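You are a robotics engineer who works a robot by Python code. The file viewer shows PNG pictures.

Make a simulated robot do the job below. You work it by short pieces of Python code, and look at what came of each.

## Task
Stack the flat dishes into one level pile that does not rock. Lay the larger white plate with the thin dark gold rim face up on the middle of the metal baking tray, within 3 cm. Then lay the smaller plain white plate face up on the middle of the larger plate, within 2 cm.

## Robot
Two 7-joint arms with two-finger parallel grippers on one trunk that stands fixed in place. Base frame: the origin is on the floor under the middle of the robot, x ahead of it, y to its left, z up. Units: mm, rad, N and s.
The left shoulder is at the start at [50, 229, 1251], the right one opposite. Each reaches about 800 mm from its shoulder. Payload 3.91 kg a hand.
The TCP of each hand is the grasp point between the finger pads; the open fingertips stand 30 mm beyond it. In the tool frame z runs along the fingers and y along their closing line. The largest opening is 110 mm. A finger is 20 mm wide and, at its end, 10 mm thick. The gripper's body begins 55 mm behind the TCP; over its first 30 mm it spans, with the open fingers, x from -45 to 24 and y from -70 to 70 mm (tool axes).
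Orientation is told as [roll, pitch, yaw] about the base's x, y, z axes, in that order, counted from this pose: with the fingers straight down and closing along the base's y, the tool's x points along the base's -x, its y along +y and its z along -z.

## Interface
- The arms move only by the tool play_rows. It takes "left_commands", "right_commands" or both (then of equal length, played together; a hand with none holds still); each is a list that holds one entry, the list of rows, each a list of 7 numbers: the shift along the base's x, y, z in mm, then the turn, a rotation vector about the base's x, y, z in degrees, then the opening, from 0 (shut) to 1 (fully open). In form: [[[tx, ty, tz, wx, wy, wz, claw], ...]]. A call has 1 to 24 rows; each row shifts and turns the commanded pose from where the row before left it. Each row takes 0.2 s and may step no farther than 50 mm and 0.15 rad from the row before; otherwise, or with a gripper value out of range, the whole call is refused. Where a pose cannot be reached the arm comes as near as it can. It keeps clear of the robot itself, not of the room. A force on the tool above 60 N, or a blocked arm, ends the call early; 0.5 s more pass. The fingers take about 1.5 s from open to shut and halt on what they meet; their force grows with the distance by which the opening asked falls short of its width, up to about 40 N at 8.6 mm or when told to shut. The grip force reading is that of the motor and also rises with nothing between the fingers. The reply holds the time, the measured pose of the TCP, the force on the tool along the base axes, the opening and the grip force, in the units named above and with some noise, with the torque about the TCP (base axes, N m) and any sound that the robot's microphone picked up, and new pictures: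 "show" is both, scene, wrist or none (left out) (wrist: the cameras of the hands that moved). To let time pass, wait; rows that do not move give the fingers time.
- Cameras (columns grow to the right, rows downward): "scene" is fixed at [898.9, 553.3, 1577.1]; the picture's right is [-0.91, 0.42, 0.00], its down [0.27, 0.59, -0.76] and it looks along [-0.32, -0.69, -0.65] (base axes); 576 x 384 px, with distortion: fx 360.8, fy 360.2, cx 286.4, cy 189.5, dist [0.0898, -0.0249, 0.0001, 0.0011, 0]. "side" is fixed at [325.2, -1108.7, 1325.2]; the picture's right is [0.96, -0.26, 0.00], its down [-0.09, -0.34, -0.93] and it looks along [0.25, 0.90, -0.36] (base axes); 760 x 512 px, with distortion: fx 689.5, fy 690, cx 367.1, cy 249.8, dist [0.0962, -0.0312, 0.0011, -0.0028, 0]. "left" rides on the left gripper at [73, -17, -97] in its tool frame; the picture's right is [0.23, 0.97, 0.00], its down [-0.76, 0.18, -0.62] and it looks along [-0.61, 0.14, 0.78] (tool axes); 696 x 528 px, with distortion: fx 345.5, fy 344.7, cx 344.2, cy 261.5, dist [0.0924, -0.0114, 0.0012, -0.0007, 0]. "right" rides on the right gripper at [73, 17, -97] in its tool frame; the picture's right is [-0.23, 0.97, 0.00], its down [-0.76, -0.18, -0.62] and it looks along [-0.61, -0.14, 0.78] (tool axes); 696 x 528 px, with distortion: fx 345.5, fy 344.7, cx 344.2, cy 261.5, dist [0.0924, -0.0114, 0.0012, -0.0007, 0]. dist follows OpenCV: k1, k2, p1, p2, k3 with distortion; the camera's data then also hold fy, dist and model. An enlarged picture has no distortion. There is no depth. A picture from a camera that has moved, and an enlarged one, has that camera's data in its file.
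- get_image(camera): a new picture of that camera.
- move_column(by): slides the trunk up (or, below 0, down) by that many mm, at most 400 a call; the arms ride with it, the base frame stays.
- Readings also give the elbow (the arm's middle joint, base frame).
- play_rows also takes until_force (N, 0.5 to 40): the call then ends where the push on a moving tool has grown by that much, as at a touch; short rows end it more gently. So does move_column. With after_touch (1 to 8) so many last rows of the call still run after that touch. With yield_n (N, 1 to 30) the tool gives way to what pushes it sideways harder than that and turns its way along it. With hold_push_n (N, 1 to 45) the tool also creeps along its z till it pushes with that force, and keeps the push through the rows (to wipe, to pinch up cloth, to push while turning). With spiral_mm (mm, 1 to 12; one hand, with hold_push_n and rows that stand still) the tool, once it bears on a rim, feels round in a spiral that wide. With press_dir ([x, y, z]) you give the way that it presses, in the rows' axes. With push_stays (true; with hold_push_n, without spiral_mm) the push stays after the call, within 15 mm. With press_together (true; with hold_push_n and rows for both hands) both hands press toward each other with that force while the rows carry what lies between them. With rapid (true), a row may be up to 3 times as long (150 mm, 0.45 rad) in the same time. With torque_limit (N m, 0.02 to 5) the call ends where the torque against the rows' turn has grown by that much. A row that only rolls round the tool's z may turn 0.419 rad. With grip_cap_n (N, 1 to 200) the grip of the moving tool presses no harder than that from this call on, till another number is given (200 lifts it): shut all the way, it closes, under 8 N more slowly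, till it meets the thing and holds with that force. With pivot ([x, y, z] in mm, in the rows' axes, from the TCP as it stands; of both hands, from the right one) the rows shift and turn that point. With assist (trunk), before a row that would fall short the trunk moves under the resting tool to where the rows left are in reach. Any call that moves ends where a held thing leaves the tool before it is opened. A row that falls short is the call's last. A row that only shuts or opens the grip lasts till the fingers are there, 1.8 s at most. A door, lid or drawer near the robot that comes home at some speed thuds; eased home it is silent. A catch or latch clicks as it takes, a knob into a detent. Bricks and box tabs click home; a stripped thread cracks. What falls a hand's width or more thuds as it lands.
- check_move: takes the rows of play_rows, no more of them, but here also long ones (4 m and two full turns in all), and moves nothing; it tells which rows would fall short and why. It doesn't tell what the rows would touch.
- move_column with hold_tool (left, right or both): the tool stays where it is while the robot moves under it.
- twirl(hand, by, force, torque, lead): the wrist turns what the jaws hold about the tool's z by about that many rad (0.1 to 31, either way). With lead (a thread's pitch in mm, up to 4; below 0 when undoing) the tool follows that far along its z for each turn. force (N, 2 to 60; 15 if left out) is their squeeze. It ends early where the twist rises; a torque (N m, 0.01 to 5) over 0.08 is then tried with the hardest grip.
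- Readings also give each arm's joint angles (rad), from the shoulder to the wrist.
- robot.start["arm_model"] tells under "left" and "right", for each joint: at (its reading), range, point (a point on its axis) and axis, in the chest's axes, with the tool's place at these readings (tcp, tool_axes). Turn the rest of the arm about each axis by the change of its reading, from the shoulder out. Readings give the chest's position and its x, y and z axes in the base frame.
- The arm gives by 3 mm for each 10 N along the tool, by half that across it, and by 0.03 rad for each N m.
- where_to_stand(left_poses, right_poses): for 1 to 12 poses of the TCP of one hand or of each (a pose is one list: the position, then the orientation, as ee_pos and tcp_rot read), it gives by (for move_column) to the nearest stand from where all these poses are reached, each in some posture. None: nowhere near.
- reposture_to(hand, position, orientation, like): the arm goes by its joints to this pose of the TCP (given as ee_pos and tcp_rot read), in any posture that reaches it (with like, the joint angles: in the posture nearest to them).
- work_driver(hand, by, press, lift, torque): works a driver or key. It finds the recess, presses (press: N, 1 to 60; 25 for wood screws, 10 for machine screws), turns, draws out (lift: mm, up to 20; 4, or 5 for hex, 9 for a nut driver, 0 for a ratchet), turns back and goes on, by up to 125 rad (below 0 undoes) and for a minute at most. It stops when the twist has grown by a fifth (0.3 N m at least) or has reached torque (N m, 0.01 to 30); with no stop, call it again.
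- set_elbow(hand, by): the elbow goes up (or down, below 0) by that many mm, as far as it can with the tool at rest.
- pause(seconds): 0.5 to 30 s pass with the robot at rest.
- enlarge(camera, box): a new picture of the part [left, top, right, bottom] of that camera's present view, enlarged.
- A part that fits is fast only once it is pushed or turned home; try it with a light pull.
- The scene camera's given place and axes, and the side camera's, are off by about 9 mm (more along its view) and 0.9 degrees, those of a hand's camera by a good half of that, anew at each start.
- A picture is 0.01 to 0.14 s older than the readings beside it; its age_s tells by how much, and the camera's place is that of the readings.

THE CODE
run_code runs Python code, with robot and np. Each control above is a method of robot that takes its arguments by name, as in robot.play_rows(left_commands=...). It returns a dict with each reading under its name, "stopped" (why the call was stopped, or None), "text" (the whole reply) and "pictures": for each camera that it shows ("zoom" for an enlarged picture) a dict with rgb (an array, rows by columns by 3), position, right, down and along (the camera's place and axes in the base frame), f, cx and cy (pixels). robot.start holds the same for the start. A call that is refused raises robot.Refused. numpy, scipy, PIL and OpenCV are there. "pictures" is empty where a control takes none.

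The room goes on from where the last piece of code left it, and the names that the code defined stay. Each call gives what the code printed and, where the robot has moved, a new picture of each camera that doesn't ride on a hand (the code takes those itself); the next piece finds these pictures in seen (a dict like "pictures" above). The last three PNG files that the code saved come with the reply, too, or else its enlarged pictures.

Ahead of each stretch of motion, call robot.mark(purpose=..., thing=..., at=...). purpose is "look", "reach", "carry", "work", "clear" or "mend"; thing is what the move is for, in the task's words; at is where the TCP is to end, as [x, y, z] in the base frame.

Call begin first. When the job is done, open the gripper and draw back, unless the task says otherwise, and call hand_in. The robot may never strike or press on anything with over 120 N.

Request:
begin()

```text
The code runs in /workdir/runs/start0.
t: 0.0
left_ee_pos: [483.4, 73.1, 1140.3]
left_tcp_rot: [0.0, 0.001, 0.002]
left_force: [-1.0, -0.4, 1.2]
left_ft_torque: [-0.02, -0.01, -0.01]
left_gripper_width: 109.8
left_grip_force: 0.2
left_joint angles: [1.974, 0.38, -1.883, 1.532, -1.19, 1.44, -2.072]
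left_elbow: [322.6, 327.7, 1360.3]
right_ee_pos: [286.0, -206.0, 1191.1]
right_tcp_rot: [0.001, 0.0, 0.0]
right_force: [0.4, 0.8, 0.6]
right_ft_torque: [0.01, 0.0, -0.01]
right_gripper_width: 110.1
right_grip_force: 0.0
right_joint angles: [1.524, 0.963, -0.962, 2.354, -1.164, 1.983, -1.67]
right_elbow: [242.3, -474.9, 1253.5]
trunk travel left (down, up): [-471.0, 32.0]
chest position: [-0.3, 0.3, 1250.4]
chest axes: [[1.0, 0.0, 0.0], [0.0, 1.0, 0.0], [0.0, 0.0, 1.0]]
at 0 s; pictures: scene, side
```

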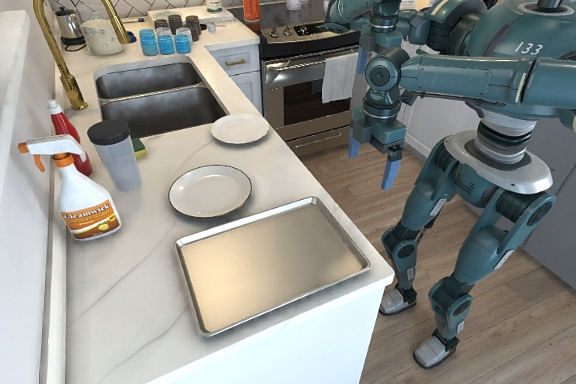

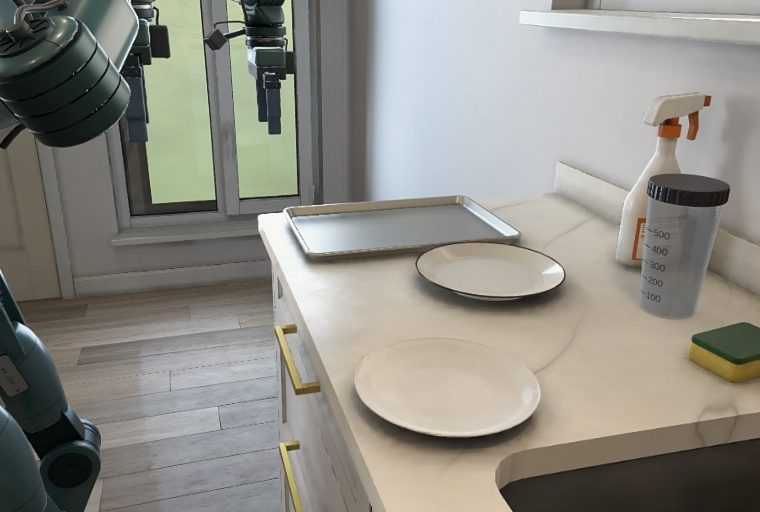

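```python
from PIL import Image
import cv2, pickle
print(robot.start.keys())
print({k:v for k,v in robot.start.items() if k not in('pictures',)})
for k,p in robot.start['pictures'].items():
    print(k,{a:b for a,b in p.items() if a!='rgb'})
L0=robot.get_image(camera='left'); R0=robot.get_image(camera='right')
print(L0['text'])
for r in (L0,R0):
    for k,p in r['pictures'].items():
        print(k,{a:b for a,b in p.items() if a!='rgb'})
        Image.fromarray(p['rgb']).save(k+'0.png')
```

```text
dict_keys(['stopped', 'text', 't', 'left_ee_pos', 'left_tcp_rot', 'left_force', 'left_ft_torque', 'left_gripper_width', 'left_grip_force', 'left_joint angles', 'left_elbow', 'right_ee_pos', 'right_tcp_rot', 'right_force', 'right_ft_torque', 'right_gripper_width', 'right_grip_force', 'right_joint angles', 'right_elbow', 'trunk travel left (down, up)', 'chest position', 'chest axes', 'pictures', 'arm_model'])
{'stopped': None, 'text': 't: 0.0\nleft_ee_pos: [483.4, 73.1, 1140.3]\nleft_tcp_rot: [0.0, 0.001, 0.002]\nleft_force: [-1.0, -0.4, 1.2]\nleft_ft_torque: [-0.02, -0.01, -0.01]\nleft_gripper_width: 109.8\nleft_grip_force: 0.2\nleft_joint angles: [1.974, 0.38, -1.883, 1.532, -1.19, 1.44, -2.072]\nleft_elbow: [322.6, 327.7, 1360.3]\nright_ee_pos: [286.0, -206.0, 1191.1]\nright_tcp_rot: [0.001, 0.0, 0.0]\nright_force: [0.4, 0.8, 0.6]\nright_ft_torque: [0.01, 0.0, -0.01]\nright_gripper_width: 110.1\nright_grip_force: 0.0\nright_joint angles: [1.524, 0.963, -0.962, 2.354, -1.164, 1.983, -1.67]\nright_elbow: [242.3, -474.9, 1253.5]\ntrunk travel left (down, up): [-471.0, 32.0]\nchest position: [-0.3, 0.3, 1250.4]\nchest axes: [[1.0, 0.0, 0.0], [0.0, 1.0, 0.0], [0.0, 0.0, 1.0]]', 't': 0.0, 'left_ee_pos': [483.4, 73.1, 1140.3], 'left_tcp_rot': [0.0, 0.001, 0.002], 'left_force': [-1.0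, -0.4, 1.2], 'left_ft_torque': [-0.02, -0.01, -0.01], 'left_gripper_width': 109.8, 'left_grip_force': 0.2, 'left_joint angles': [1.974, 0.38, -1.883, 1.532, -1.19, 1.44, -2.072], 'left_elbow': [322.6, 327.7, 1360.3], 'right_ee_pos': [286.0, -206.0, 1191.1], 'right_tcp_rot': [0.001, 0.0, 0.0], 'right_force': [0.4, 0.8, 0.6], 'right_ft_torque': [0.01, 0.0, -0.01], 'right_gripper_width': 110.1, 'right_grip_force': 0.0, 'right_joint angles': [1.524, 0.963, -0.962, 2.354, -1.164, 1.983, -1.67], 'right_elbow': [242.3, -474.9, 1253.5], 'trunk travel left (down, up)': [-471.0, 32.0], 'chest position': [-0.3, 0.3, 1250.4], 'chest axes': [[1.0, 0.0, 0.0], [0.0, 1.0, 0.0], [0.0, 0.0, 1.0]], 'arm_model': {'left': {'at': [1.97379, 0.38083, -1.88373, 1.5331, -1.18979, 1.43902, -2.0724], 'range': [[-1.15192, 2.96706], [-0.40143, 2.56563], [-2.56563, 2.56563], [0.03491, 2.51327], [-2.86234, 2.86234], [-2.00713, 2.00713], [-3.00197, 3.00197]], 'point': [[50.0, 164.6, 0.0], [50.0, 229.0, 0.0], [129.4, 263.6, 33.9], [323.6, 326.6, 110.0], [386.3, 251.3, 104.8], [483.8, 74.1, 78.2], [483.8, 74.1, 23.2]], 'axis': [[0.0, -1.0, 0.0], [-0.3922, 0.0, 0.9199], [-0.854, -0.3717, -0.3641], [0.2679, 0.2858, -0.9201], [-0.478, 0.8686, 0.1306], [0.8761, 0.4821, 0.0006], [-0.0009, 0.0003, 1.0]], 'slides': [False, False, False, False, False, False, False], 'tcp': [483.9, 74.0, -111.8], 'tool_axes': [[-1.0, -0.0015, -0.0009], [-0.0015, 1.0, -0.0003], [0.0009, -0.0003, -1.0]]}, 'right': {'at': [1.5242, 0.9629, -0.96203, 2.35532, -1.16379, 1.98252, -1.67045], 'range': [[-1.15192, 2.96706], [-0.40143, 2.56563], [-2.56563, 2.56563], [0.03491, 2.51327], [-2.86234, 2.86234], [-2.00713, 2.00713], [-3.00197, 3.00197]], 'point': [[50.0, -164.6, 0.0], [50.0, -229.0, 0.0], [103.1, -305.3, -2.5], [240.8, -474.1, 2.6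], [267.6, -391.6, 48.3], [286.4, -205.6, 130.1], [286.4, -205.6, 75.1]], 'axis': [[0.0, -1.0, 0.0], [-0.0465, 0.0, -0.9989], [0.5705, -0.8209, -0.0266], [-0.4308, -0.3266, 0.8413], [0.0919, 0.9115, 0.4009], [-0.995, 0.1003, 0.0], [0.0001, 0.0009, -1.0]], 'slides': [False, False, False, False, False, False, False], 'tcp': [286.4, -205.5, -59.9], 'tool_axes': [[-1.0, 0.0007, -0.0001], [0.0007, 1.0, 0.0009], [0.0001, 0.0009, -1.0]]}}}
scene {'position': array([ 898.9,  553.3, 1577.1]), 'right': array([-0.9076,  0.4199,  0.    ]), 'down': array([ 0.2709,  0.5856, -0.764 ]), 'along': array([-0.3208, -0.6934, -0.6452]), 'f': 360.8, 'cx': 286.4, 'cy': 189.5, 'fy': 360.2, 'dist': array([ 0.0898, -0.0249,  0.0001,  0.0011,  0.    ]), 'model': 'radial', 'age_s': 0.099}
right {'position': array([ 213.4, -188.9, 1289. ]), 'right': array([2.281e-01, 9.737e-01, 4.000e-04]), 'down': array([ 0.7615, -0.1788,  0.623 ]), 'along': array([ 0.6067, -0.1418, -0.7822]), 'f': 345.5, 'cx': 344.2, 'cy': 261.5, 'fy': 344.7, 'dist': array([ 0.0924, -0.0114,  0.0012, -0.0007,  0.    ]), 'model': 'radial', 'age_s': 0.024}
left {'position': array([ 411.3,   55.9, 1236.2]), 'right': array([-2.284e-01,  9.735e-01, -3.000e-04]), 'down': array([0.7607, 0.1787, 0.624 ]), 'along': array([ 0.6076,  0.1423, -0.7814]), 'f': 345.5, 'cx': 344.2, 'cy': 261.5, 'fy': 344.7, 'dist': array([ 0.0924, -0.0114,  0.0012, -0.0007,  0.    ]), 'model': 'radial', 'age_s': 0.027}
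side {'position': array([  325.2, -1108.7,  1325.2]), 'right': array([ 0.9645, -0.2642,  0.    ]), 'down': array([-0.0941, -0.3435, -0.9344]), 'along': array([ 0.2468,  0.9012, -0.3561]), 'f': 689.5, 'cx': 367.1, 'cy': 249.8, 'fy': 690.0, 'dist': array([ 0.0962, -0.0312,  0.0011, -0.0028,  0.    ]), 'model': 'radial', 'age_s': 0.046}
taken
left {'position': array([ 411.3,   55.9, 1236.2]), 'right': array([-2.284e-01,  9.735e-01, -3.000e-04]), 'down': array([0.7607, 0.1787, 0.624 ]), 'along': array([ 0.6076,  0.1423, -0.7814]), 'f': 345.5, 'cx': 344.2, 'cy': 261.5, 'fy': 344.7, 'dist': array([ 0.0924, -0.0114,  0.0012, -0.0007,  0.    ]), 'model': 'radial', 'age_s': 0.027}
right {'position': array([ 213.4, -188.9, 1289. ]), 'right': array([2.281e-01, 9.737e-01, 4.000e-04]), 'down': array([ 0.7615, -0.1788,  0.623 ]), 'along': array([ 0.6067, -0.1418, -0.7822]), 'f': 345.5, 'cx': 344.2, 'cy': 261.5, 'fy': 344.7, 'dist': array([ 0.0924, -0.0114,  0.0012, -0.0007,  0.    ]), 'model': 'radial', 'age_s': 0.024}
at 0 s; pictures: left0.png, right0.png
```

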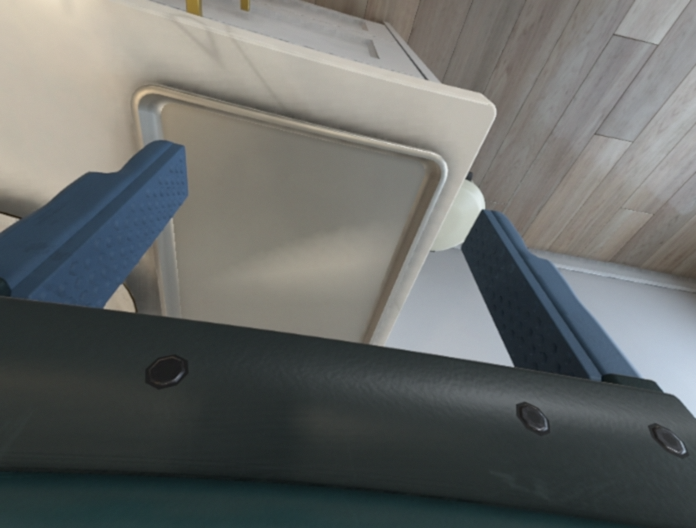

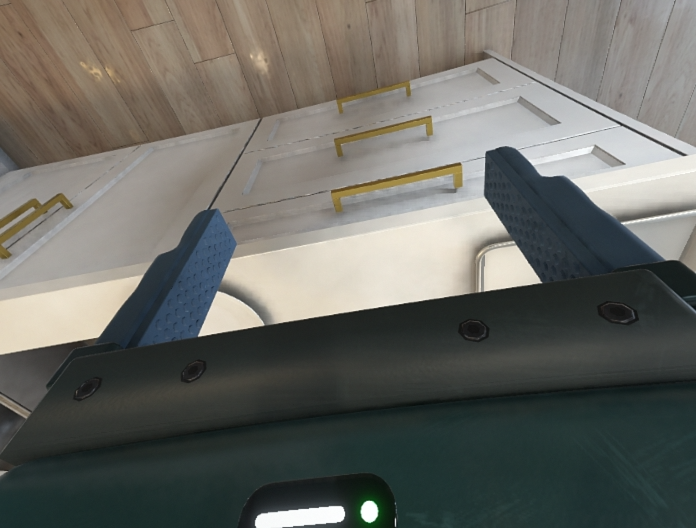

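```python
Z={}
def zoom(cam,box,name):
    r=robot.enlarge(camera=cam,box=box)
    p=r['pictures']['zoom']; Z[name]=p
    print(name,p['rgb'].shape,{a:b for a,b in p.items() if a!='rgb'})
    Image.fromarray(p['rgb']).save(name+'.png')
    return p
zoom('side',[400,210,580,330],'sideL')
zoom('side',[340,315,560,460],'sideS')
zoom('scene',[155,150,265,230],'sceneL')
```

```text
sideL (511, 760, 3) {'position': array([  325.2, -1108.7,  1325.2]), 'right': array([ 0.9645, -0.2642,  0.    ]), 'down': array([-0.0941, -0.3435, -0.9344]), 'along': array([ 0.2468,  0.9012, -0.3561]), 'f': 2932.4, 'cx': -139.9, 'cy': 169.9, 'age_s': 0.046}
sideS (511, 760, 3) {'position': array([  325.2, -1108.7,  1325.2]), 'right': array([ 0.9645, -0.2642,  0.    ]), 'down': array([-0.0941, -0.3435, -0.9344]), 'along': array([ 0.2468,  0.9012, -0.3561]), 'f': 2394.6, 'cx': 93.9, 'cy': -218.1, 'age_s': 0.046}
sceneL (384, 576, 3) {'position': array([ 898.9,  553.3, 1577.1]), 'right': array([-0.9076,  0.4199,  0.    ]), 'down': array([ 0.2709,  0.5856, -0.764 ]), 'along': array([-0.3208, -0.6934, -0.6452]), 'f': 1731.0, 'cx': 651.3, 'cy': 189.4, 'age_s': 0.099}
at 0 s; pictures: sideL.png, sideS.png, sceneL.png
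```

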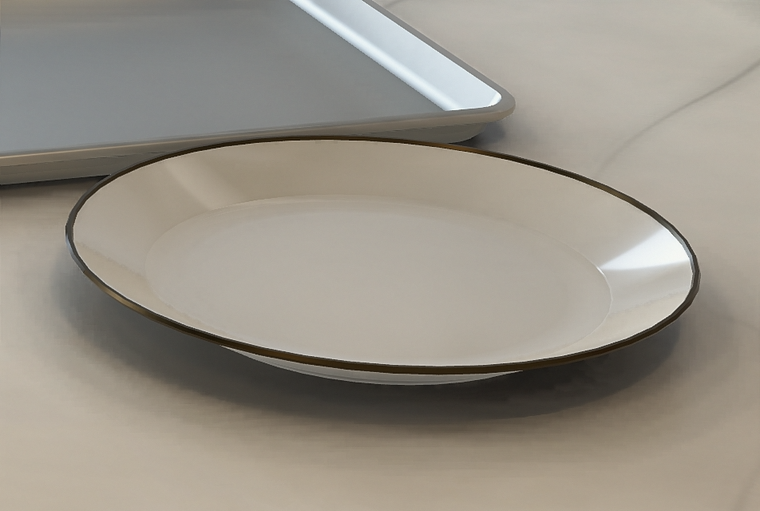

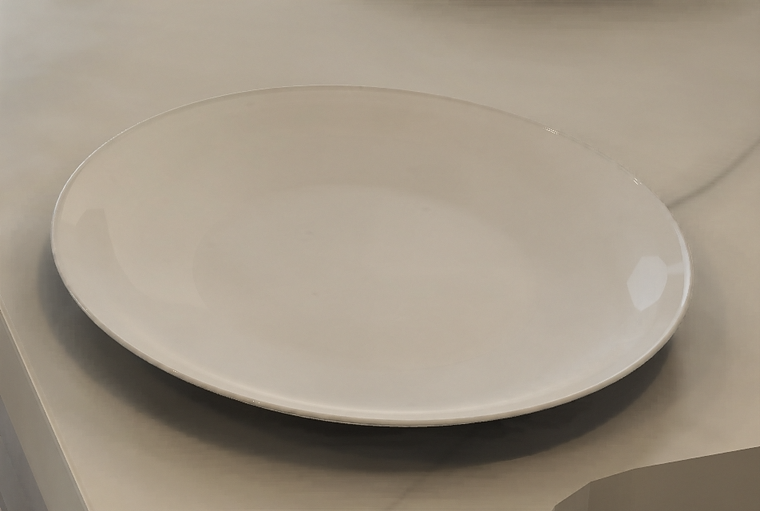

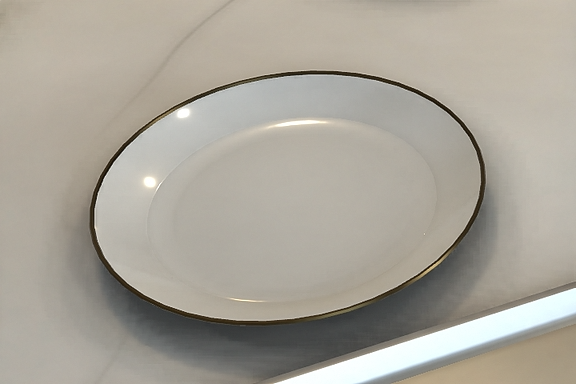

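```python
zoom('scene',[192,98,288,162],'sceneS')
zoom('scene',[160,185,400,345],'sceneT')
zoom('side',[250,130,540,320],'sideT')
```

```text
sceneS (384, 576, 3) {'position': array([ 898.9,  553.3, 1577.1]), 'right': array([-0.9076,  0.4199,  0.    ]), 'down': array([ 0.2709,  0.5856, -0.764 ]), 'along': array([-0.3208, -0.6934, -0.6452]), 'f': 2172.6, 'cx': 565.7, 'cy': 548.9, 'age_s': 0.099}
sceneT (384, 576, 3) {'position': array([ 898.9,  553.3, 1577.1]), 'right': array([-0.9076,  0.4199,  0.    ]), 'down': array([ 0.2709,  0.5856, -0.764 ]), 'along': array([-0.3208, -0.6934, -0.6452]), 'f': 874.3, 'cx': 303.3, 'cy': 11.6, 'age_s': 0.099}
sideT (511, 760, 3) {'position': array([  325.2, -1108.7,  1325.2]), 'right': array([ 0.9645, -0.2642,  0.    ]), 'down': array([-0.0941, -0.3435, -0.9344]), 'along': array([ 0.2468,  0.9012, -0.3561]), 'f': 1813.9, 'cx': 306.7, 'cy': 320.3, 'age_s': 0.046}
at 0 s; pictures: sceneS.png, sceneT.png, sideT.png
```

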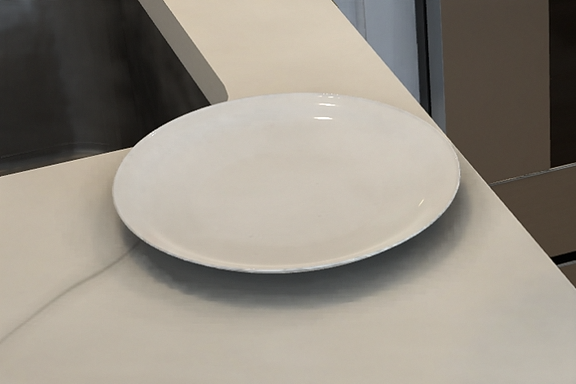

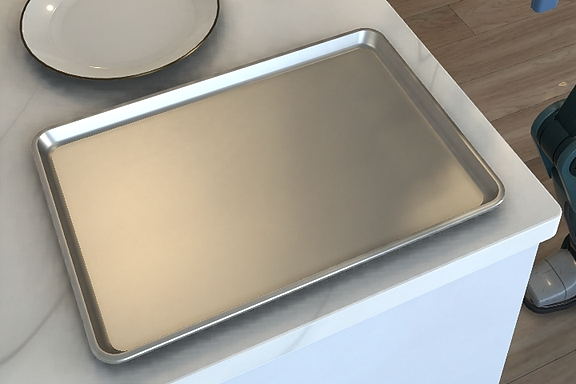

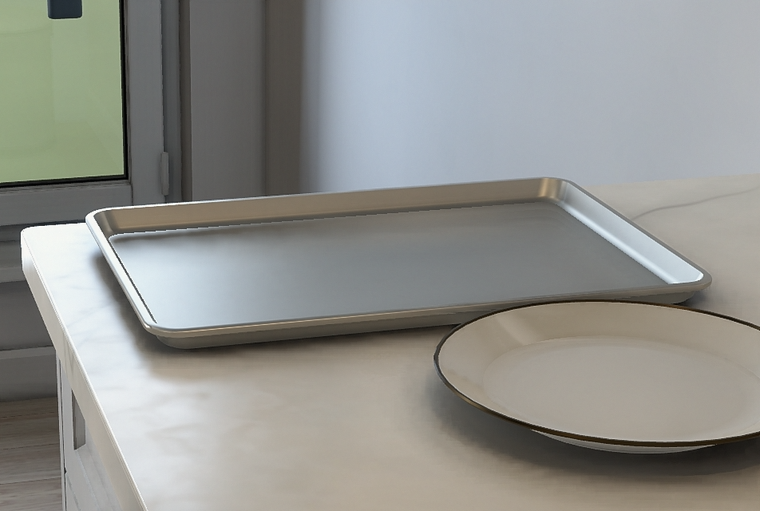

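```python
from scipy.optimize import least_squares
from scipy.spatial.transform import Rotation as Rot
from scipy import ndimage
np.set_printoptions(precision=3,suppress=True,linewidth=160)
def camR(p):
    M=np.array([p['right'],p['down'],p['along']],float)
    u,s,vt=np.linalg.svd(M); return u@vt
def ray(p,uv):
    uv=np.atleast_2d(np.array(uv,float))
    K=np.array([[p['f'],0,p['cx']],[0,p.get('fy',p['f']),p['cy']],[0,0,1]])
    d=np.array(p.get('dist',np.zeros(5)),float)
    n=cv2.undistortPoints(uv.reshape(-1,1,2),K,d).reshape(-1,2)
    v=np.c_[n,np.ones(len(n))]@camR(p)
    return v/np.linalg.norm(v,axis=1,keepdims=True)
def proj(p,X):
    X=np.atleast_2d(np.array(X,float))
    c=(X-p['position'])@camR(p).T
    K=np.array([[p['f'],0,p['cx']],[0,p.get('fy',p['f']),p['cy']],[0,0,1]])
    d=np.array(p.get('dist',np.zeros(5)),float)
    return cv2.projectPoints(c.reshape(-1,1,3),np.zeros(3),np.zeros(3),K,d)[0].reshape(-1,2)
def onz(p,uv,z):
    v=ray(p,uv); return p['position']+v*((z-p['position'][2])/v[:,2])[:,None]
def tri(obs):
    A=np.zeros((3,3));b=np.zeros(3)
    for p,uv in obs:
        v=ray(p,uv)[0];M=np.eye(3)-np.outer(v,v);A+=M;b+=M@p['position']
    X=np.linalg.solve(A,b)
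    return X,[float(np.linalg.norm(np.cross(X-p['position'],ray(p,uv)[0]))) for p,uv in obs]
def circ(P):
    A=np.c_[2*P[:,:2],np.ones(len(P))];s=np.linalg.lstsq(A,(P[:,:2]**2).sum(1),rcond=None)[0]
    r=np.sqrt(s[2]+s[0]**2+s[1]**2)
    return np.array([s[0],s[1],r,np.std(np.linalg.norm(P[:,:2]-s[:2],axis=1))])
E={}
E['sideL']=[(65,231),(76,201),(110,176),(180,150),(250,139),(320,135),(400,139),(480,148),(560,166),(620,189),(680,228),(700,275),(684,311),(640,339),(580,359),(500,372),(420,375),(340,369),(260,355),(180,331),(120,303),(80,269)]
E['sceneL']=[(89,220),(97,184),(122,147),(170,107),(230,82),(310,70),(380,77),(440,101),(474,136),(486,180),(476,218),(440,264),(390,296),(330,317),(260,325),(190,317),(140,297),(104,264)]
E['sideS']=[(51,240),(62,192),(100,148),(160,114),(230,94),(310,85),(400,90),(480,105),(552,129),(636,179),(676,222),(692,275),(681,320),(640,365),(580,397),(500,419),(410,427),(320,421),(240,402),(170,374),(110,336),(68,289)]
E['sceneS']=[(112,192),(124,158),(160,127),(220,103),(300,93),(370,99),(420,117),(450,144),(461,177),(450,208),(410,239),(350,262),(275,274),(210,267),(160,250),(126,224)]
for z in (900,920,930,940,950,960):
    print(z,[circ(onz(Z[k],E[k],z)) for k in E])
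# corners
print('tray', tri([(Z['sceneT'],(36,140)),(Z['sideT'],(710,280))]), tri([(Z['sceneT'],(372,30)),(Z['sideT'],(152,330))]),tri([(Z['sceneT'],(504,200)),(Z['sideT'],(88,213))]),tri([(Z['sceneT'],(106,361)),(Z['sideT'],(558,177))]))
print('counter corner',tri([(Z['sceneT'],(561,211)),(Z['sideT'],(22,229)),(L0['pictures']['left'],(492,101))]))
```

```text
900 [array([ 790.445, -160.058,  119.454,    0.75 ]), array([ 759.99 , -268.799,  119.112,    0.665]), array([ 595.45 , -465.483,  105.038,    0.86 ]), array([ 568.373, -561.979,  105.377,    0.695])]
920 [array([ 768.561, -204.679,  113.835,    0.715]), array([ 764.093, -244.516,  115.593,    0.645]), array([ 582.738, -495.738,  100.098,    0.819]), array([ 578.136, -529.037,  102.264,    0.675])]
930 [array([ 757.619, -226.99 ,  111.026,    0.697]), array([ 766.145, -232.375,  113.834,    0.635]), array([ 576.382, -510.865,   97.628,    0.799]), array([ 583.017, -512.565,  100.708,    0.664])]
940 [array([ 746.678, -249.3  ,  108.217,    0.68 ]), array([ 768.196, -220.233,  112.075,    0.625]), array([ 570.026, -525.993,   95.157,    0.779]), array([ 587.899, -496.094,   99.152,    0.654])]
950 [array([ 735.736, -271.611,  105.407,    0.662]), array([ 770.248, -208.092,  110.316,    0.616]), array([ 563.671, -541.12 ,   92.687,    0.759]), array([ 592.78 , -479.622,   97.595,    0.644])]
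960 [array([ 724.794, -293.921,  102.598,    0.644]), array([ 772.299, -195.95 ,  108.557,    0.606]), array([ 557.315, -556.247,   90.217,    0.738]), array([ 597.662, -463.151,   96.039,    0.634])]
tray (array([891.169, -80.755, 920.711]), [5.3295314755313115, 5.329531475531549]) (array([511.649, -87.411, 923.309]), [4.823499038891332, 4.823499038891222]) (array([511.863, 171.058, 919.419]), [4.252165241295055, 4.252165241294849]) (array([888.481, 172.718, 919.981]), [5.525523064207061, 5.5255230642072855])
counter corner (array([464.062, 197.958, 905.052]), [3.759301216582885, 2.5474436020664997, 2.68101938489003])
at 0 s; pictures: none, as the robot has not moved
```

```python
zoom('side',[170,0,380,145],'sideGL')
zoom('scene',[300,85,460,195],'sceneGL')
zoom('side',[50,10,260,155],'sideGR')
def toolR(rpy):
    return Rot.from_euler('xyz',rpy).as_matrix()@np.diag([-1.,1,-1])
def rpy_of(R): return Rot.from_matrix(R@np.diag([-1.,1,-1])).as_euler('xyz')
S=robot.start
for nm,h in (('sideGL','left'),('sceneGL','left'),('sideGR','right')):
    R=toolR(S[h+'_tcp_rot']);t=np.array(S[h+'_ee_pos'])
    pts=np.array([[x,y,30] for x in(-10,10) for y in(-65,-55,55,65)]+[[x,y,z] for x in(-45,24) for y in(-70,70) for z in (-55,-85)])
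    uv=proj(Z[nm],pts@R.T+t)
    im=cv2.resize(Z[nm]['rgb'],None,fx=2,fy=2,interpolation=cv2.INTER_CUBIC)
    for q,u in zip(pts,uv):
        cv2.circle(im,tuple(np.round((u+.5)*2-.5).astype(int)),3,(255,0,0),-1)
    print(nm,np.c_[pts,uv][:8])
    Image.fromarray(im).save(nm+'_o.png')
```

```text
sideGL (511, 760, 3) {'position': array([  325.2, -1108.7,  1325.2]), 'right': array([ 0.965, -0.264,  0.   ]), 'down': array([-0.094, -0.344, -0.934]), 'along': array([ 0.247,  0.901, -0.356]), 'f': 2456.9, 'cx': 703.8, 'cy': 880.2, 'age_s': 0.046}
sceneGL (384, 576, 3) {'position': array([ 898.9,  553.3, 1577.1]), 'right': array([-0.908,  0.42 ,  0.   ]), 'down': array([ 0.271,  0.586, -0.764]), 'along': array([-0.321, -0.693, -0.645]), 'f': 1266.0, 'cx': -34.1, 'cy': 364.5, 'age_s': 0.099}
sideGR (511, 760, 3) {'position': array([  325.2, -1108.7,  1325.2]), 'right': array([ 0.965, -0.264,  0.   ]), 'down': array([-0.094, -0.344, -0.934]), 'along': array([ 0.247,  0.901, -0.356]), 'f': 2451.3, 'cx': 1118.3, 'cy': 841.1, 'age_s': 0.046}
sideGL [[-10.    -65.     30.    413.888 446.252]
 [-10.    -55.     30.    410.424 442.26 ]
 [-10.     55.     30.    375.666 402.195]
 [-10.     65.     30.    372.781 398.869]
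 [ 10.    -65.     30.    370.293 448.441]
 [ 10.    -55.     30.    367.162 444.413]
 [ 10.     55.     30.    335.754 404.012]
 [ 10.     65.     30.    333.148 400.66 ]]
sceneGL [[-10.    -65.     30.    183.376 251.195]
 [-10.    -55.     30.    191.908 259.448]
 [-10.     55.     30.    296.5   360.624]
 [-10.     65.     30.    307.107 370.885]
 [ 10.    -65.     30.    209.808 243.619]
 [ 10.    -55.     30.    218.498 251.742]
 [ 10.     55.     30.    324.937 351.228]
 [ 10.     65.     30.    335.722 361.308]]
sideGR [[-10.    -65.     30.    359.849 440.982]
 [-10.    -55.     30.    360.288 435.047]
 [-10.     55.     30.    364.538 377.485]
 [-10.     65.     30.    364.879 372.865]
 [ 10.    -65.     30.    296.168 444.274]
 [ 10.    -55.     30.    297.317 438.266]
 [ 10.     55.     30.    308.452 380.041]
 [ 10.     65.     30.    309.345 375.371]]
at 0 s; pictures: sideGL_o.png, sceneGL_o.png, sideGR_o.png
```

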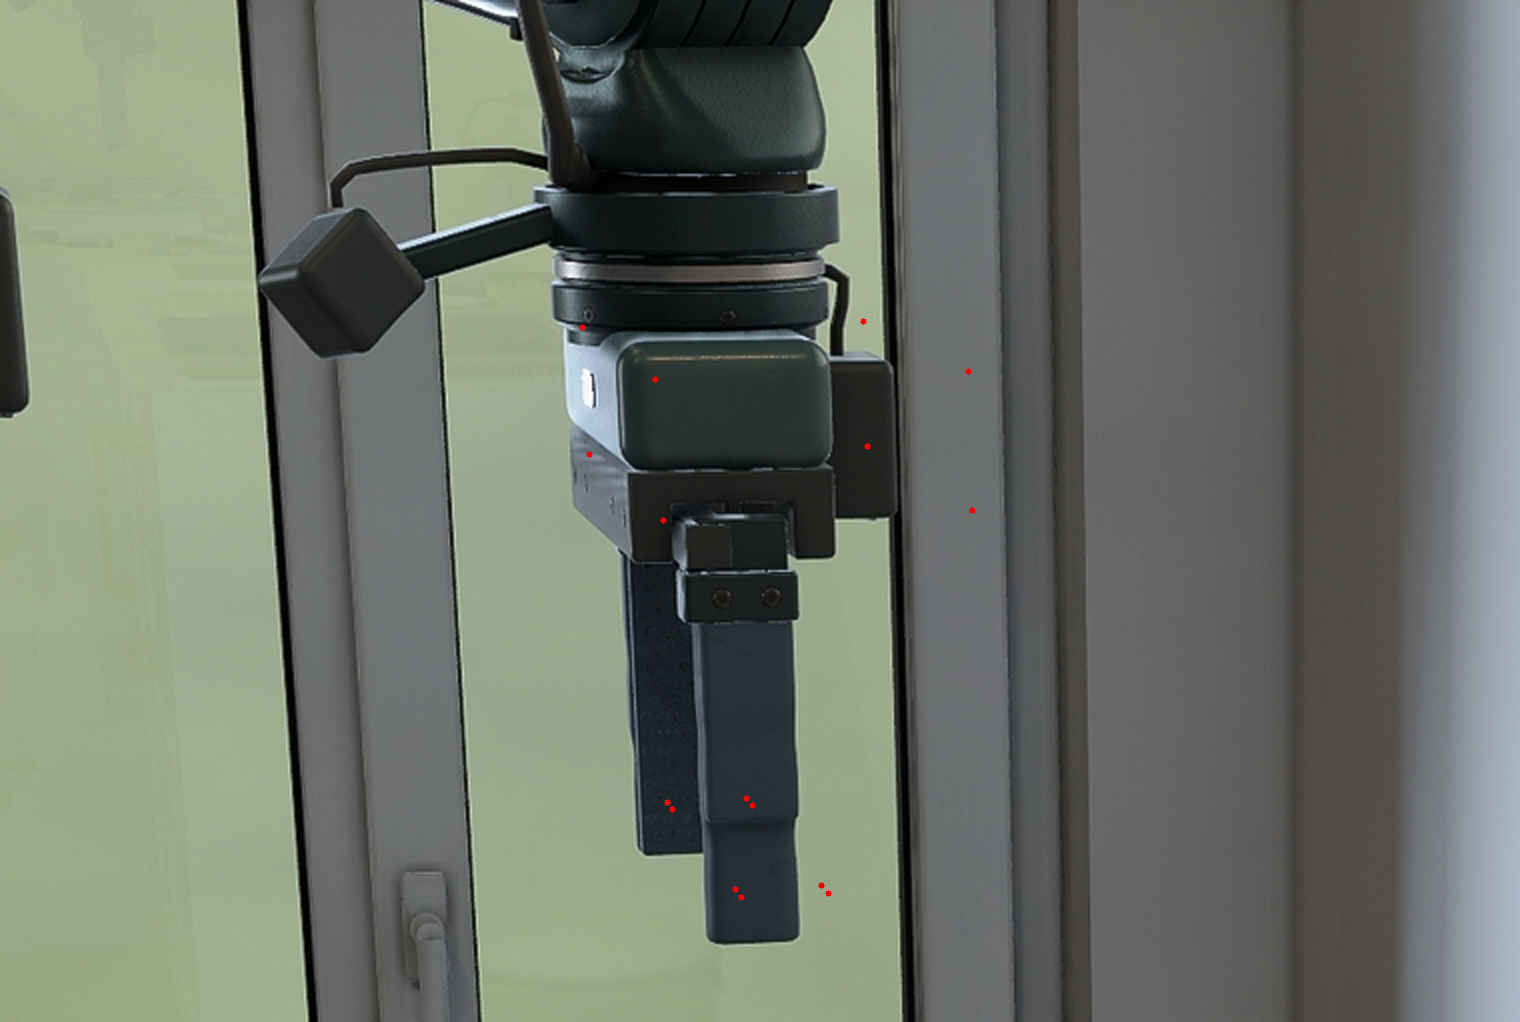

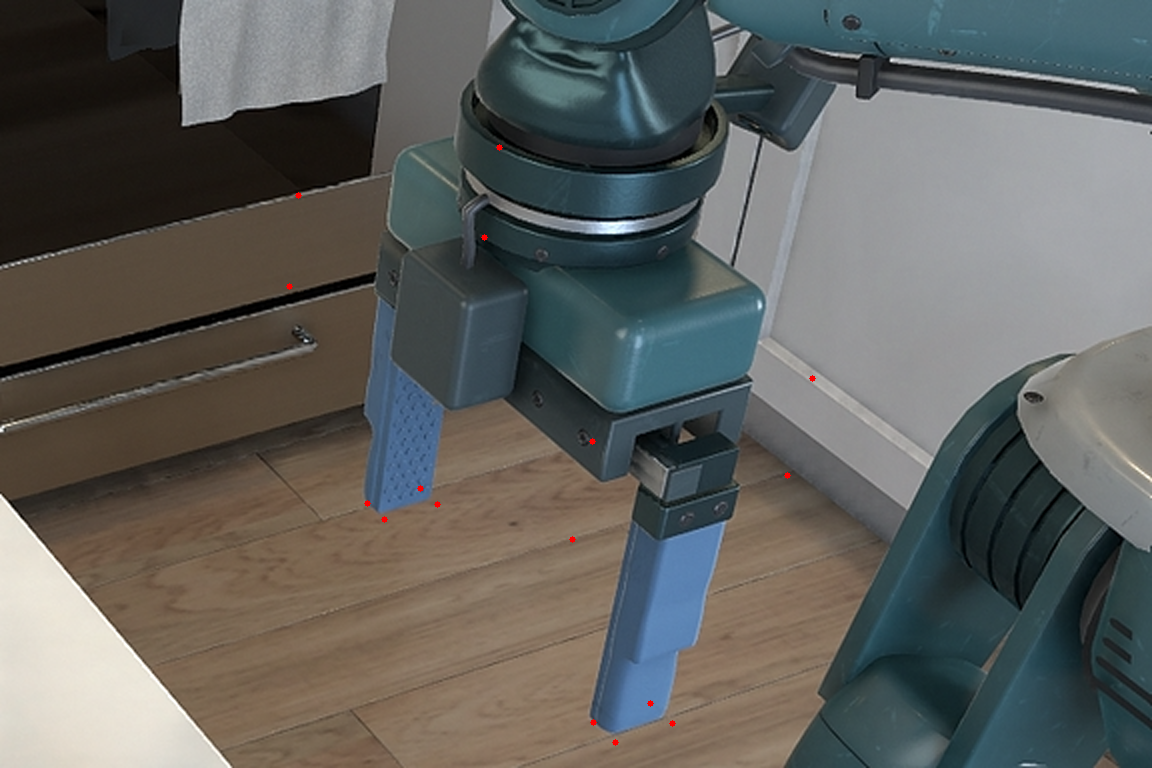

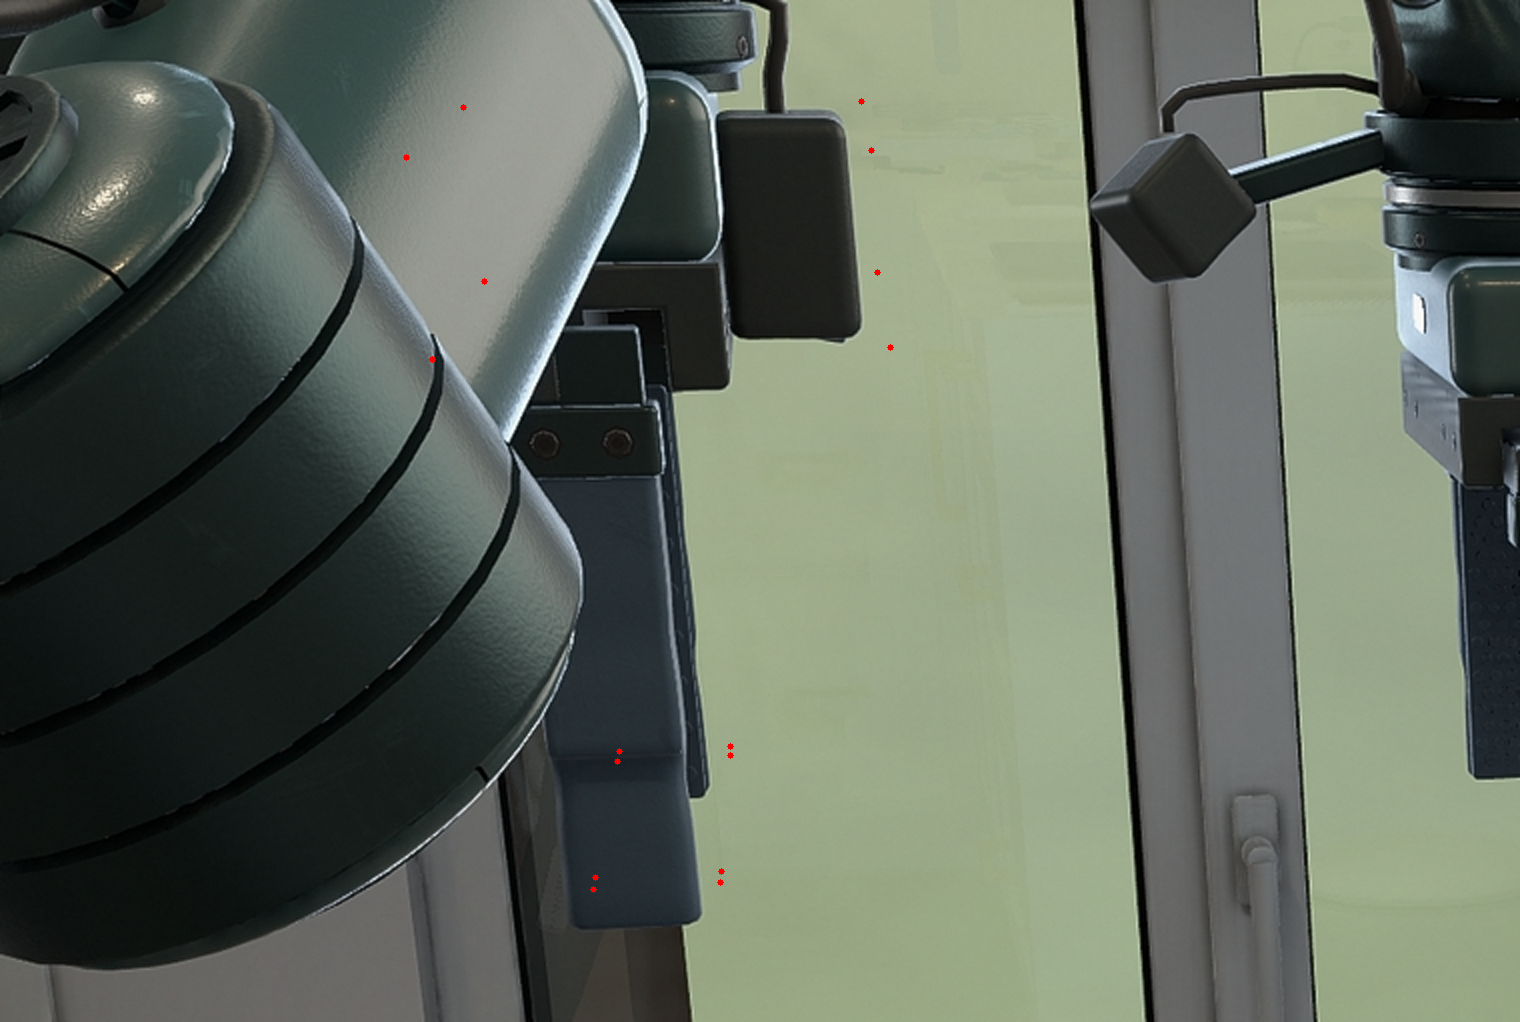

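```python
Z['L0']=L0['pictures']['left'];Z['R0']=R0['pictures']['right']
Z['scene0']=S['pictures']['scene'];Z['side0']=S['pictures']['side']
def corr(p,c):
    q=dict(p);R=camR(p)
    R2=Rot.from_rotvec(c[3:]).as_matrix()@R
    q['position']=p['position']+c[:3]@R
    q['right'],q['down'],q['along']=R2
    return q
def camof(n): return 'scene' if n.startswith('scene') else 'side' if n.startswith('side') else 'left' if n[0]=='L' else 'right'
def h2(u): return (np.array(u,float)+.5)/2-.5
def tp(h,q,st=None):
    st=st or S
    return toolR(st[h+'_tcp_rot'])@np.array(q,float)+np.array(st[h+'_ee_pos'])
known=[('sideGL',tp('left',[0,-64.5,29.7]),h2((756,942))),('sideGL',tp('left',[10,55,30]),h2((644,855))),
('sceneGL',tp('left',[0,64.5,29.5]),h2((640,724))),('sceneGL',tp('left',[0,-55,30]),h2((405,506))),
('sideGR',tp('right',[0,-64.5,29.7]),h2((638,926))),('sideGR',tp('right',[-10,55,30]),h2((709,796)))]
T={'sceneT':[(60,124),(200,80),(340,35),(400,58),(450,121),(495,177),(36,165),(60,250),(85,335)],
   'sideT':[(120,207),(320,193),(520,178),(590,194),(650,235),(700,269),(92,230),(115,272),(138,315)],
   'L0':[(170,87),(300,118),(420,148),(132,110),(135,140),(444,190),(415,268),(392,330)]}
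CX={'sceneT':[(400,17),(480,113),(555,202)],'sceneS':[(340,10),(400,81),(500,199),(570,282)],'L0':[(200,17),(340,55),(475,92)]}
cams=['scene','side','left']
def rrect(P,t):
    c,s=np.cos(t[2]),np.sin(t[2]);d=P[:,:2]-t[:2]
    q=np.abs(np.c_[d[:,0]*c+d[:,1]*s,-d[:,0]*s+d[:,1]*c])-t[3:5]
    return q.max(1)
def res(x):
    C={k:x[6*i:6*i+6] for i,k in enumerate(cams)};o=18
    Lp,Sp,t,ce=x[o:o+4],x[o+4:o+8],x[o+8:o+14],x[o+14:o+17]
    P=lambda n:corr(Z[n],C[camof(n)])
    r=[]
    for k in cams:
        f=1 if k in('scene','side') else .55
        r+=list(C[k][:3]/(f*np.array([5,5,8])))+list(C[k][3:]/(f*0.009))
    for n,X,u in known: r+=list((proj(P(n),X)[0]-u)/2.5)
    for n in E:
        c=Lp if n[-1]=='L' else Sp
        r+=list((np.linalg.norm(onz(P(n),E[n],c[2])[:,:2]-c[:2],axis=1)-c[3])/2.5)
    for n in T: r+=list(rrect(onz(P(n),T[n],t[5]),t)/2.5)
    for n in CX:
        Q=onz(P(n),CX[n],ce[2]); r+=list((Q[:,0]-ce[0]-ce[1]*Q[:,1])/2.5)
    r.append((ce[2]-(t[5]-17))/3)
    return np.array(r)
x0=np.r_[np.zeros(18),762,-230,930,112,580,-512,930,99,700,43,0,195,135,921,464,0,905]
s=least_squares(res,x0,x_scale='jac');x=s.x
CC={k:x[6*i:6*i+6] for i,k in enumerate(cams)};CC['right']=np.zeros(6)
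print(CC,'\n',x[18:22],x[22:26],x[26:32],x[32:],s.cost)
print(np.sqrt(np.diag(np.linalg.inv(s.jac.T@s.jac)))[18:])
print(s.fun)
P=lambda n:corr(Z[n],CC[camof(n)])
Lp,Sp,Tp=x[18:22],x[22:26],x[26:32]
def conc(obs,c):
    f=lambda y:np.concatenate([np.linalg.norm(onz(P(n),u,y[0])[:,:2]-c[:2],axis=1)-y[1] for n,u in obs])
    s=least_squares(f,[c[2]-15,80]);return s.x,np.std(s.fun)
inner_side=[(146,265),(165,232),(220,207),(320,194),(420,203),(520,226),(590,260),(611,297),(590,331)]
inner_scene=[(148,220),(165,180),(210,143),(290,119),(360,123),(410,145),(437,195),(425,235),(240,303)]
print('inner',conc([('sideL',inner_side)],Lp),conc([('sceneL',inner_scene)],Lp))
print('rim',conc([('sideL',E['sideL'])],Lp),conc([('sceneL',E['sceneL'])],Lp))
foot=[(240,354),(280,367),(330,379),(400,385),(460,382),(500,376)]
print('foot',conc([('sideL',foot)],Lp))
for z in (890,895,900,905): print(z,np.linalg.norm(onz(P('sideL'),foot,z)[:,:2]-Lp[:2],axis=1))
# gripper body corners on the plane x=-24 / x=24 of the tool
def on_tool(n,h,uv,ax,val,st=None):
    st=st or S
    R=toolR(st[h+'_tcp_rot']);t=np.array(st[h+'_ee_pos'])
    o=(P(n)['position']-t)@R;v=ray(P(n),uv)@R
    return o+v*((val-o[ax])/v[:,ax])[:,None]
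print(on_tool('sceneGL','left',h2([(603,481),(614,416),(375,287),(382,230),(628,325),(399,152)]),0,-23.5))
print(on_tool('sceneGL','left',h2([(611,732),(634,662),(622,655),(660,543)]),0,-10))
print(on_tool('sideGL','left',h2([(634,562),(835,556),(630,473),(833,466),(620,345),(830,340)]),1,-60))
```

```text
{'scene': array([ 0.574, -0.42 , -3.894,  0.002,  0.   , -0.001]), 'side': array([ 0.425, -2.873, -5.632, -0.006, -0.006,  0.004]), 'left': array([ 0.764,  2.624,  6.946,  0.001,  0.002, -0.004]), 'right': array([0., 0., 0., 0., 0., 0.])} 
 [ 768.774 -221.608  937.385  113.031] [ 585.416 -505.082  932.988   99.922] [709.542  53.204   0.008 195.3   141.769 926.898] [467.032  -0.001 907.216] 18.584156935099028
[2.106 2.265 1.298 0.606 2.068 2.883 1.479 0.563 1.672 2.025 0.006 1.17  2.054 1.562 1.758 0.005 2.705]
[ 0.115 -0.084 -0.487  0.229  0.035 -0.132  0.085 -0.575 -0.704 -0.667 -0.696  0.486  0.278  0.954  1.579  0.213  0.337 -0.842  0.537 -0.96   0.617 -0.861
 -0.449  0.339  0.515  0.439 -0.413  0.384 -0.101  0.499 -0.202  0.042 -0.16   0.156  0.032  0.18  -0.23   0.47   0.839  0.541  0.185 -0.579 -0.463 -0.457
 -0.126  0.395  0.774  0.678  0.438  0.107  0.055 -0.206 -0.182 -0.426 -0.601  0.224  0.276 -0.03  -0.27  -0.157 -0.407 -0.34  -0.301  0.041  0.11   0.116
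 -0.102 -0.136 -0.09  -0.195 -0.258 -0.214 -0.045  0.232  0.307  0.333 -0.194 -0.375 -0.368 -0.357 -0.062 -0.073 -0.007 -0.023 -0.048  0.043  0.156  0.234
 -0.054 -0.253 -0.35  -0.404  0.116  0.151  0.23   0.194 -0.114  0.338  0.341 -0.202 -0.002  0.382 -0.111 -0.181  0.721  0.158 -0.06  -0.182  0.165 -0.35
 -0.327  0.366 -0.037 -0.158 -0.668 -0.005  0.261  0.861 -0.333 -0.514  0.597  0.068 -0.253 -0.48  -0.16   0.26   0.08   0.504 -0.376 -0.108  0.62  -2.649
 -0.012  2.647  0.063  0.441  0.436  0.061  0.039 -0.054 -0.042 -0.036 -0.766 -0.142 -0.894]
inner (array([923.796,  82.556]), np.float64(1.400240441282852)) (array([923.065,  82.911]), np.float64(0.2284025382308541))
rim (array([937.387, 113.311]), np.float64(0.9816551580543653)) (array([937.33 , 112.694]), np.float64(0.5678852701707595))
foot (array([913.665,  70.903]), np.float64(0.30813681903154616))
890 [47.085 33.668 22.185 20.848 34.033 46.605]
895 [48.354 38.38  31.626 30.764 38.687 47.992]
900 [52.107 45.427 41.901 41.299 45.676 51.865]
905 [57.862 53.901 52.522 52.078 54.102 57.727]
[[ -23.5     55.746  -56.909]
 [ -23.5     54.896  -76.785]
 [ -23.5    -55.086  -56.57 ]
 [ -23.5    -55.199  -75.375]
 [ -23.5     53.258 -103.142]
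 [ -23.5    -51.87  -101.778]]
[[-10.     64.932  27.932]
 [-10.     67.648   0.361]
 [-10.     62.545   1.572]
 [-10.     67.265 -40.116]]
[[  23.938  -60.     -54.672]
 [ -21.265  -60.     -54.856]
 [  23.9    -60.     -73.986]
 [ -21.481  -60.     -74.579]
 [  24.775  -60.    -101.363]
 [ -21.734  -60.    -101.785]]
at 0 s; pictures: none, as the robot has not moved
```

```python
def Rg(psi,th):
    p,t=np.radians([psi,th])
    z=np.array([np.cos(t)*np.cos(p),np.cos(t)*np.sin(p),-np.sin(t)])
    y=np.array([np.sin(t)*np.cos(p),np.sin(t)*np.sin(p),np.cos(t)])
    return np.c_[np.cross(y,z),y,z]
def hd(psi): return np.array([np.cos(np.radians(psi)),np.sin(np.radians(psi)),0])
def boxpts(lo,hi,st=3):
    g=[np.linspace(a,b,max(2,int(np.ceil((b-a)/st))+1)) for a,b in zip(lo,hi)]
    G=np.stack(np.meshgrid(*g,indexing='ij'),-1).reshape(-1,3)
    m=(np.isclose(G,lo)|np.isclose(G,hi)).any(1);return G[m]
BODY=np.r_[boxpts([-24,-57,-105],[24,57,-55]),boxpts([-45,-18,-100],[-24,18,-58]),boxpts([55,-3,-125],[98,40,-82]),boxpts([-35,-35,-150],[35,35,-105]),boxpts([-50,-50,-240],[50,50,-150])]
def FING(w): return np.r_[boxpts([-10,-w/2-10,2],[10,-w/2,30],2),boxpts([-11,-w/2-14,-55],[11,-w/2,2],2)]
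ZC=911.
def hmap(Q,tray=True):
    h=np.where((Q[:,0]>465)&(Q[:,1]<210),ZC,0.)
    d=rrect(Q,Tp)
    h=np.where(d<1,np.interp(d,[-16,-7,1],[ZC+2,Tp[5]+1,Tp[5]+1]),h)
    return h
def clear(pos,R,w):
    return [float((lambda Q:(Q[:,2]-hmap(Q)).min())(B@R.T+pos)) for B in (BODY,FING(w))]
for th in (30,33):
  for psi in (0,30,40,50,55,60,65,70,80):
    pos=np.r_[Tp[:2],946]-hd(psi)*120
    print(th,psi,np.round(clear(pos,Rg(psi,th),14),1), np.linalg.norm(pos-190*Rg(psi,th)[:,2]-[50,-229,1251]).round())
cur=dict(S)
def pose(st=None,h='right'):
    st=st or cur
    return np.array(st[h+'_ee_pos'],float),toolR(st[h+'_tcp_rot'])
def rows_from(poses,start=None):
    p0,R0=start or pose();rows=[]
    for p,R,w in poses:
        rows.append([*map(float,p-p0),*map(float,np.degrees(Rot.from_matrix(R@R0.T).as_rotvec())),float(np.clip(w/110,0,1))]);p0,R0=p,R
    return rows
seq=[(np.r_[Lp[:2],962]-hd(15)*170,Rg(15,32),24),(np.r_[Lp[:2],946]-hd(15)*120,Rg(15,32),24),(np.r_[Lp[:2],995]-hd(15)*120,Rg(15,30),4),
(np.r_[Tp[:2],990]-hd(60)*120,Rg(60,30),4),(np.r_[Tp[:2],946]-hd(60)*120,Rg(60,31),4),(np.r_[Tp[:2],990]-hd(60)*170,Rg(60,31),20),
(np.r_[Sp[:2],1000]-hd(0)*170,Rg(0,24),20),(np.r_[Sp[:2],938]-hd(0)*108,Rg(0,22),20),(np.r_[Sp[:2],990]-hd(0)*108,Rg(0,22),20),(np.r_[Tp[:2],990]-hd(60)*108,Rg(60,22),4),(np.r_[Tp[:2],955]-hd(60)*108,Rg(60,28),4)]
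print(robot.check_move(right_commands=[rows_from(seq)])['text'])
```

```text
30 0 [-3.8  3.3] 514.0
30 30 [0.7 3.3] 484.0
30 40 [-3.8  3.3] 499.0
30 50 [-3.8  3.3] 525.0
30 55 [4.  3.3] 541.0
30 60 [13.1  3.3] 559.0
30 65 [13.1  3.3] 579.0
30 70 [13.1  3.3] 600.0
30 80 [13.1  2.8] 645.0
33 0 [2.8 2.4] 515.0
33 30 [4.5 2.4] 485.0
33 40 [0.3 2.4] 500.0
33 50 [0.3 2.4] 525.0
33 55 [7.8 2.4] 541.0
33 60 [17.2  2.4] 559.0
33 65 [17.2  2.4] 578.0
33 70 [17.2  2.4] 599.0
33 80 [17.2  2.4] 643.0
every row is in reach
at 0 s; pictures: scene, side
```

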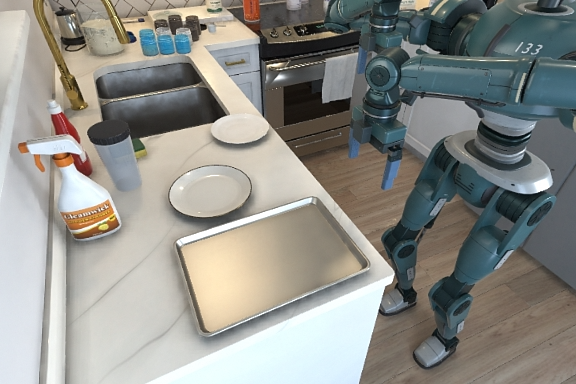

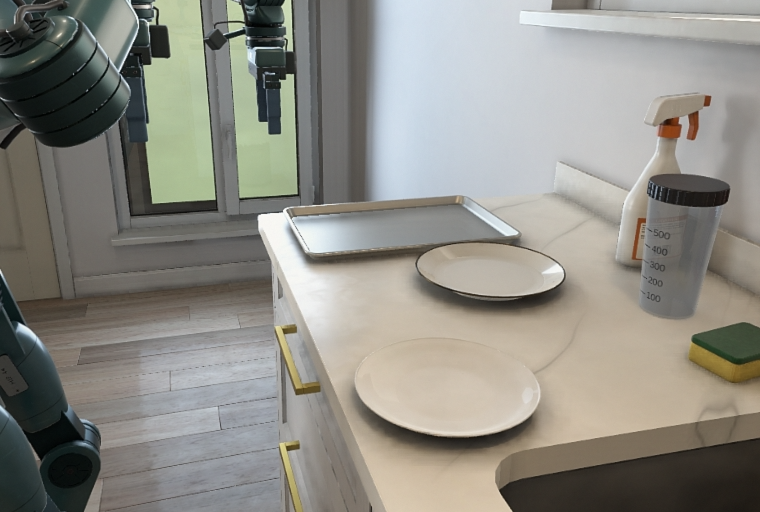

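```python
from scipy.spatial.transform import Slerp
def ease(n,a=0.25):
    t=np.linspace(0,1,2001);v=np.minimum(1,np.minimum(t,1-t)/a);v=v*v*(3-2*v)*.5+v*.5
    s=np.cumsum(v);s=(s-s[0])/(s[-1]-s[0]);return np.interp(np.arange(1,n+1)/n,t,s)
def line(p1,R1,w0,w1,n,start=None):
    p0,R0=start or pose();sl=Slerp([0,1],Rot.from_matrix([R0,R1]))
    return [(p0+(p1-p0)*s,sl(min(s,1)).as_matrix(),w0+(w1-w0)*s) for s in ease(n)]
LOG=[]
def brief(r):
    print('t',r.get('t'),'stopped',r['stopped'])
    for l in r['text'].split('\n'):
        if not l.startswith(('left_','chest axes','t:')): print('  ',l)
    p,R=pose(r);z=R[:,2]
    print('   psi,th,roll',np.degrees([np.arctan2(z[1],z[0]),-np.arcsin(z[2]),np.arcsin(R[2,0])]).round(2))
def play(poses,start=None,**kw):
    global cur
    rows=rows_from(poses,start)
    kw.setdefault('show','none')
    r=robot.play_rows(right_commands=[rows],**kw);cur=r;LOG.append(r);brief(r);return r
ST={}
def wrist(name):
    r=robot.get_image(camera='right');Z[name]=r['pictures']['right'];ST[name]=cur
    Image.fromarray(cv2.resize(Z[name]['rgb'],None,fx=2,fy=2,interpolation=cv2.INTER_CUBIC)).save(name+'.png')
PSI=15
pre=np.r_[Lp[:2],972]-hd(PSI)*163
path=line(pre,Rg(PSI,31),110,24,16)
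rw=np.array(rows_from(path));print(np.linalg.norm(rw[:,:3],axis=1).max(),np.radians(np.linalg.norm(rw[:,3:6],axis=1).max()))
ck=robot.check_move(right_commands=[rw.tolist()])['text'];print(ck)
if 'every row' in ck:
    robot.mark(purpose='reach',thing='larger white plate with the thin dark gold rim',at=pre.tolist())
    play(path); wrist('R1')
```

```text
33.038645201868405 0.13472447508046065
every row is in reach
t 3.7 stopped None
   right_ee_pos: [610.7, -262.8, 972.8]
   right_tcp_rot: [1.028, -0.001, -1.307]
   right_force: [0.4, 0.0, 1.3]
   right_ft_torque: [0.0, -0.01, 0.04]
   right_gripper_width: 24.3
   right_grip_force: 0.0
   right_joint angles: [0.808, 0.918, -1.087, 1.625, -2.649, 0.534, -0.815]
   right_elbow: [201.9, -466.0, 1118.4]
   right joints allow a turn about the tool's z of: [5.411, -2.618]
   trunk travel left (down, up): [-471.0, 32.0]
   chest position: [0.0, 1.4, 1250.8]
   psi,th,roll [15.08 31.1  -0.06]
at 4 s; pictures: scene, side, R1.png
```

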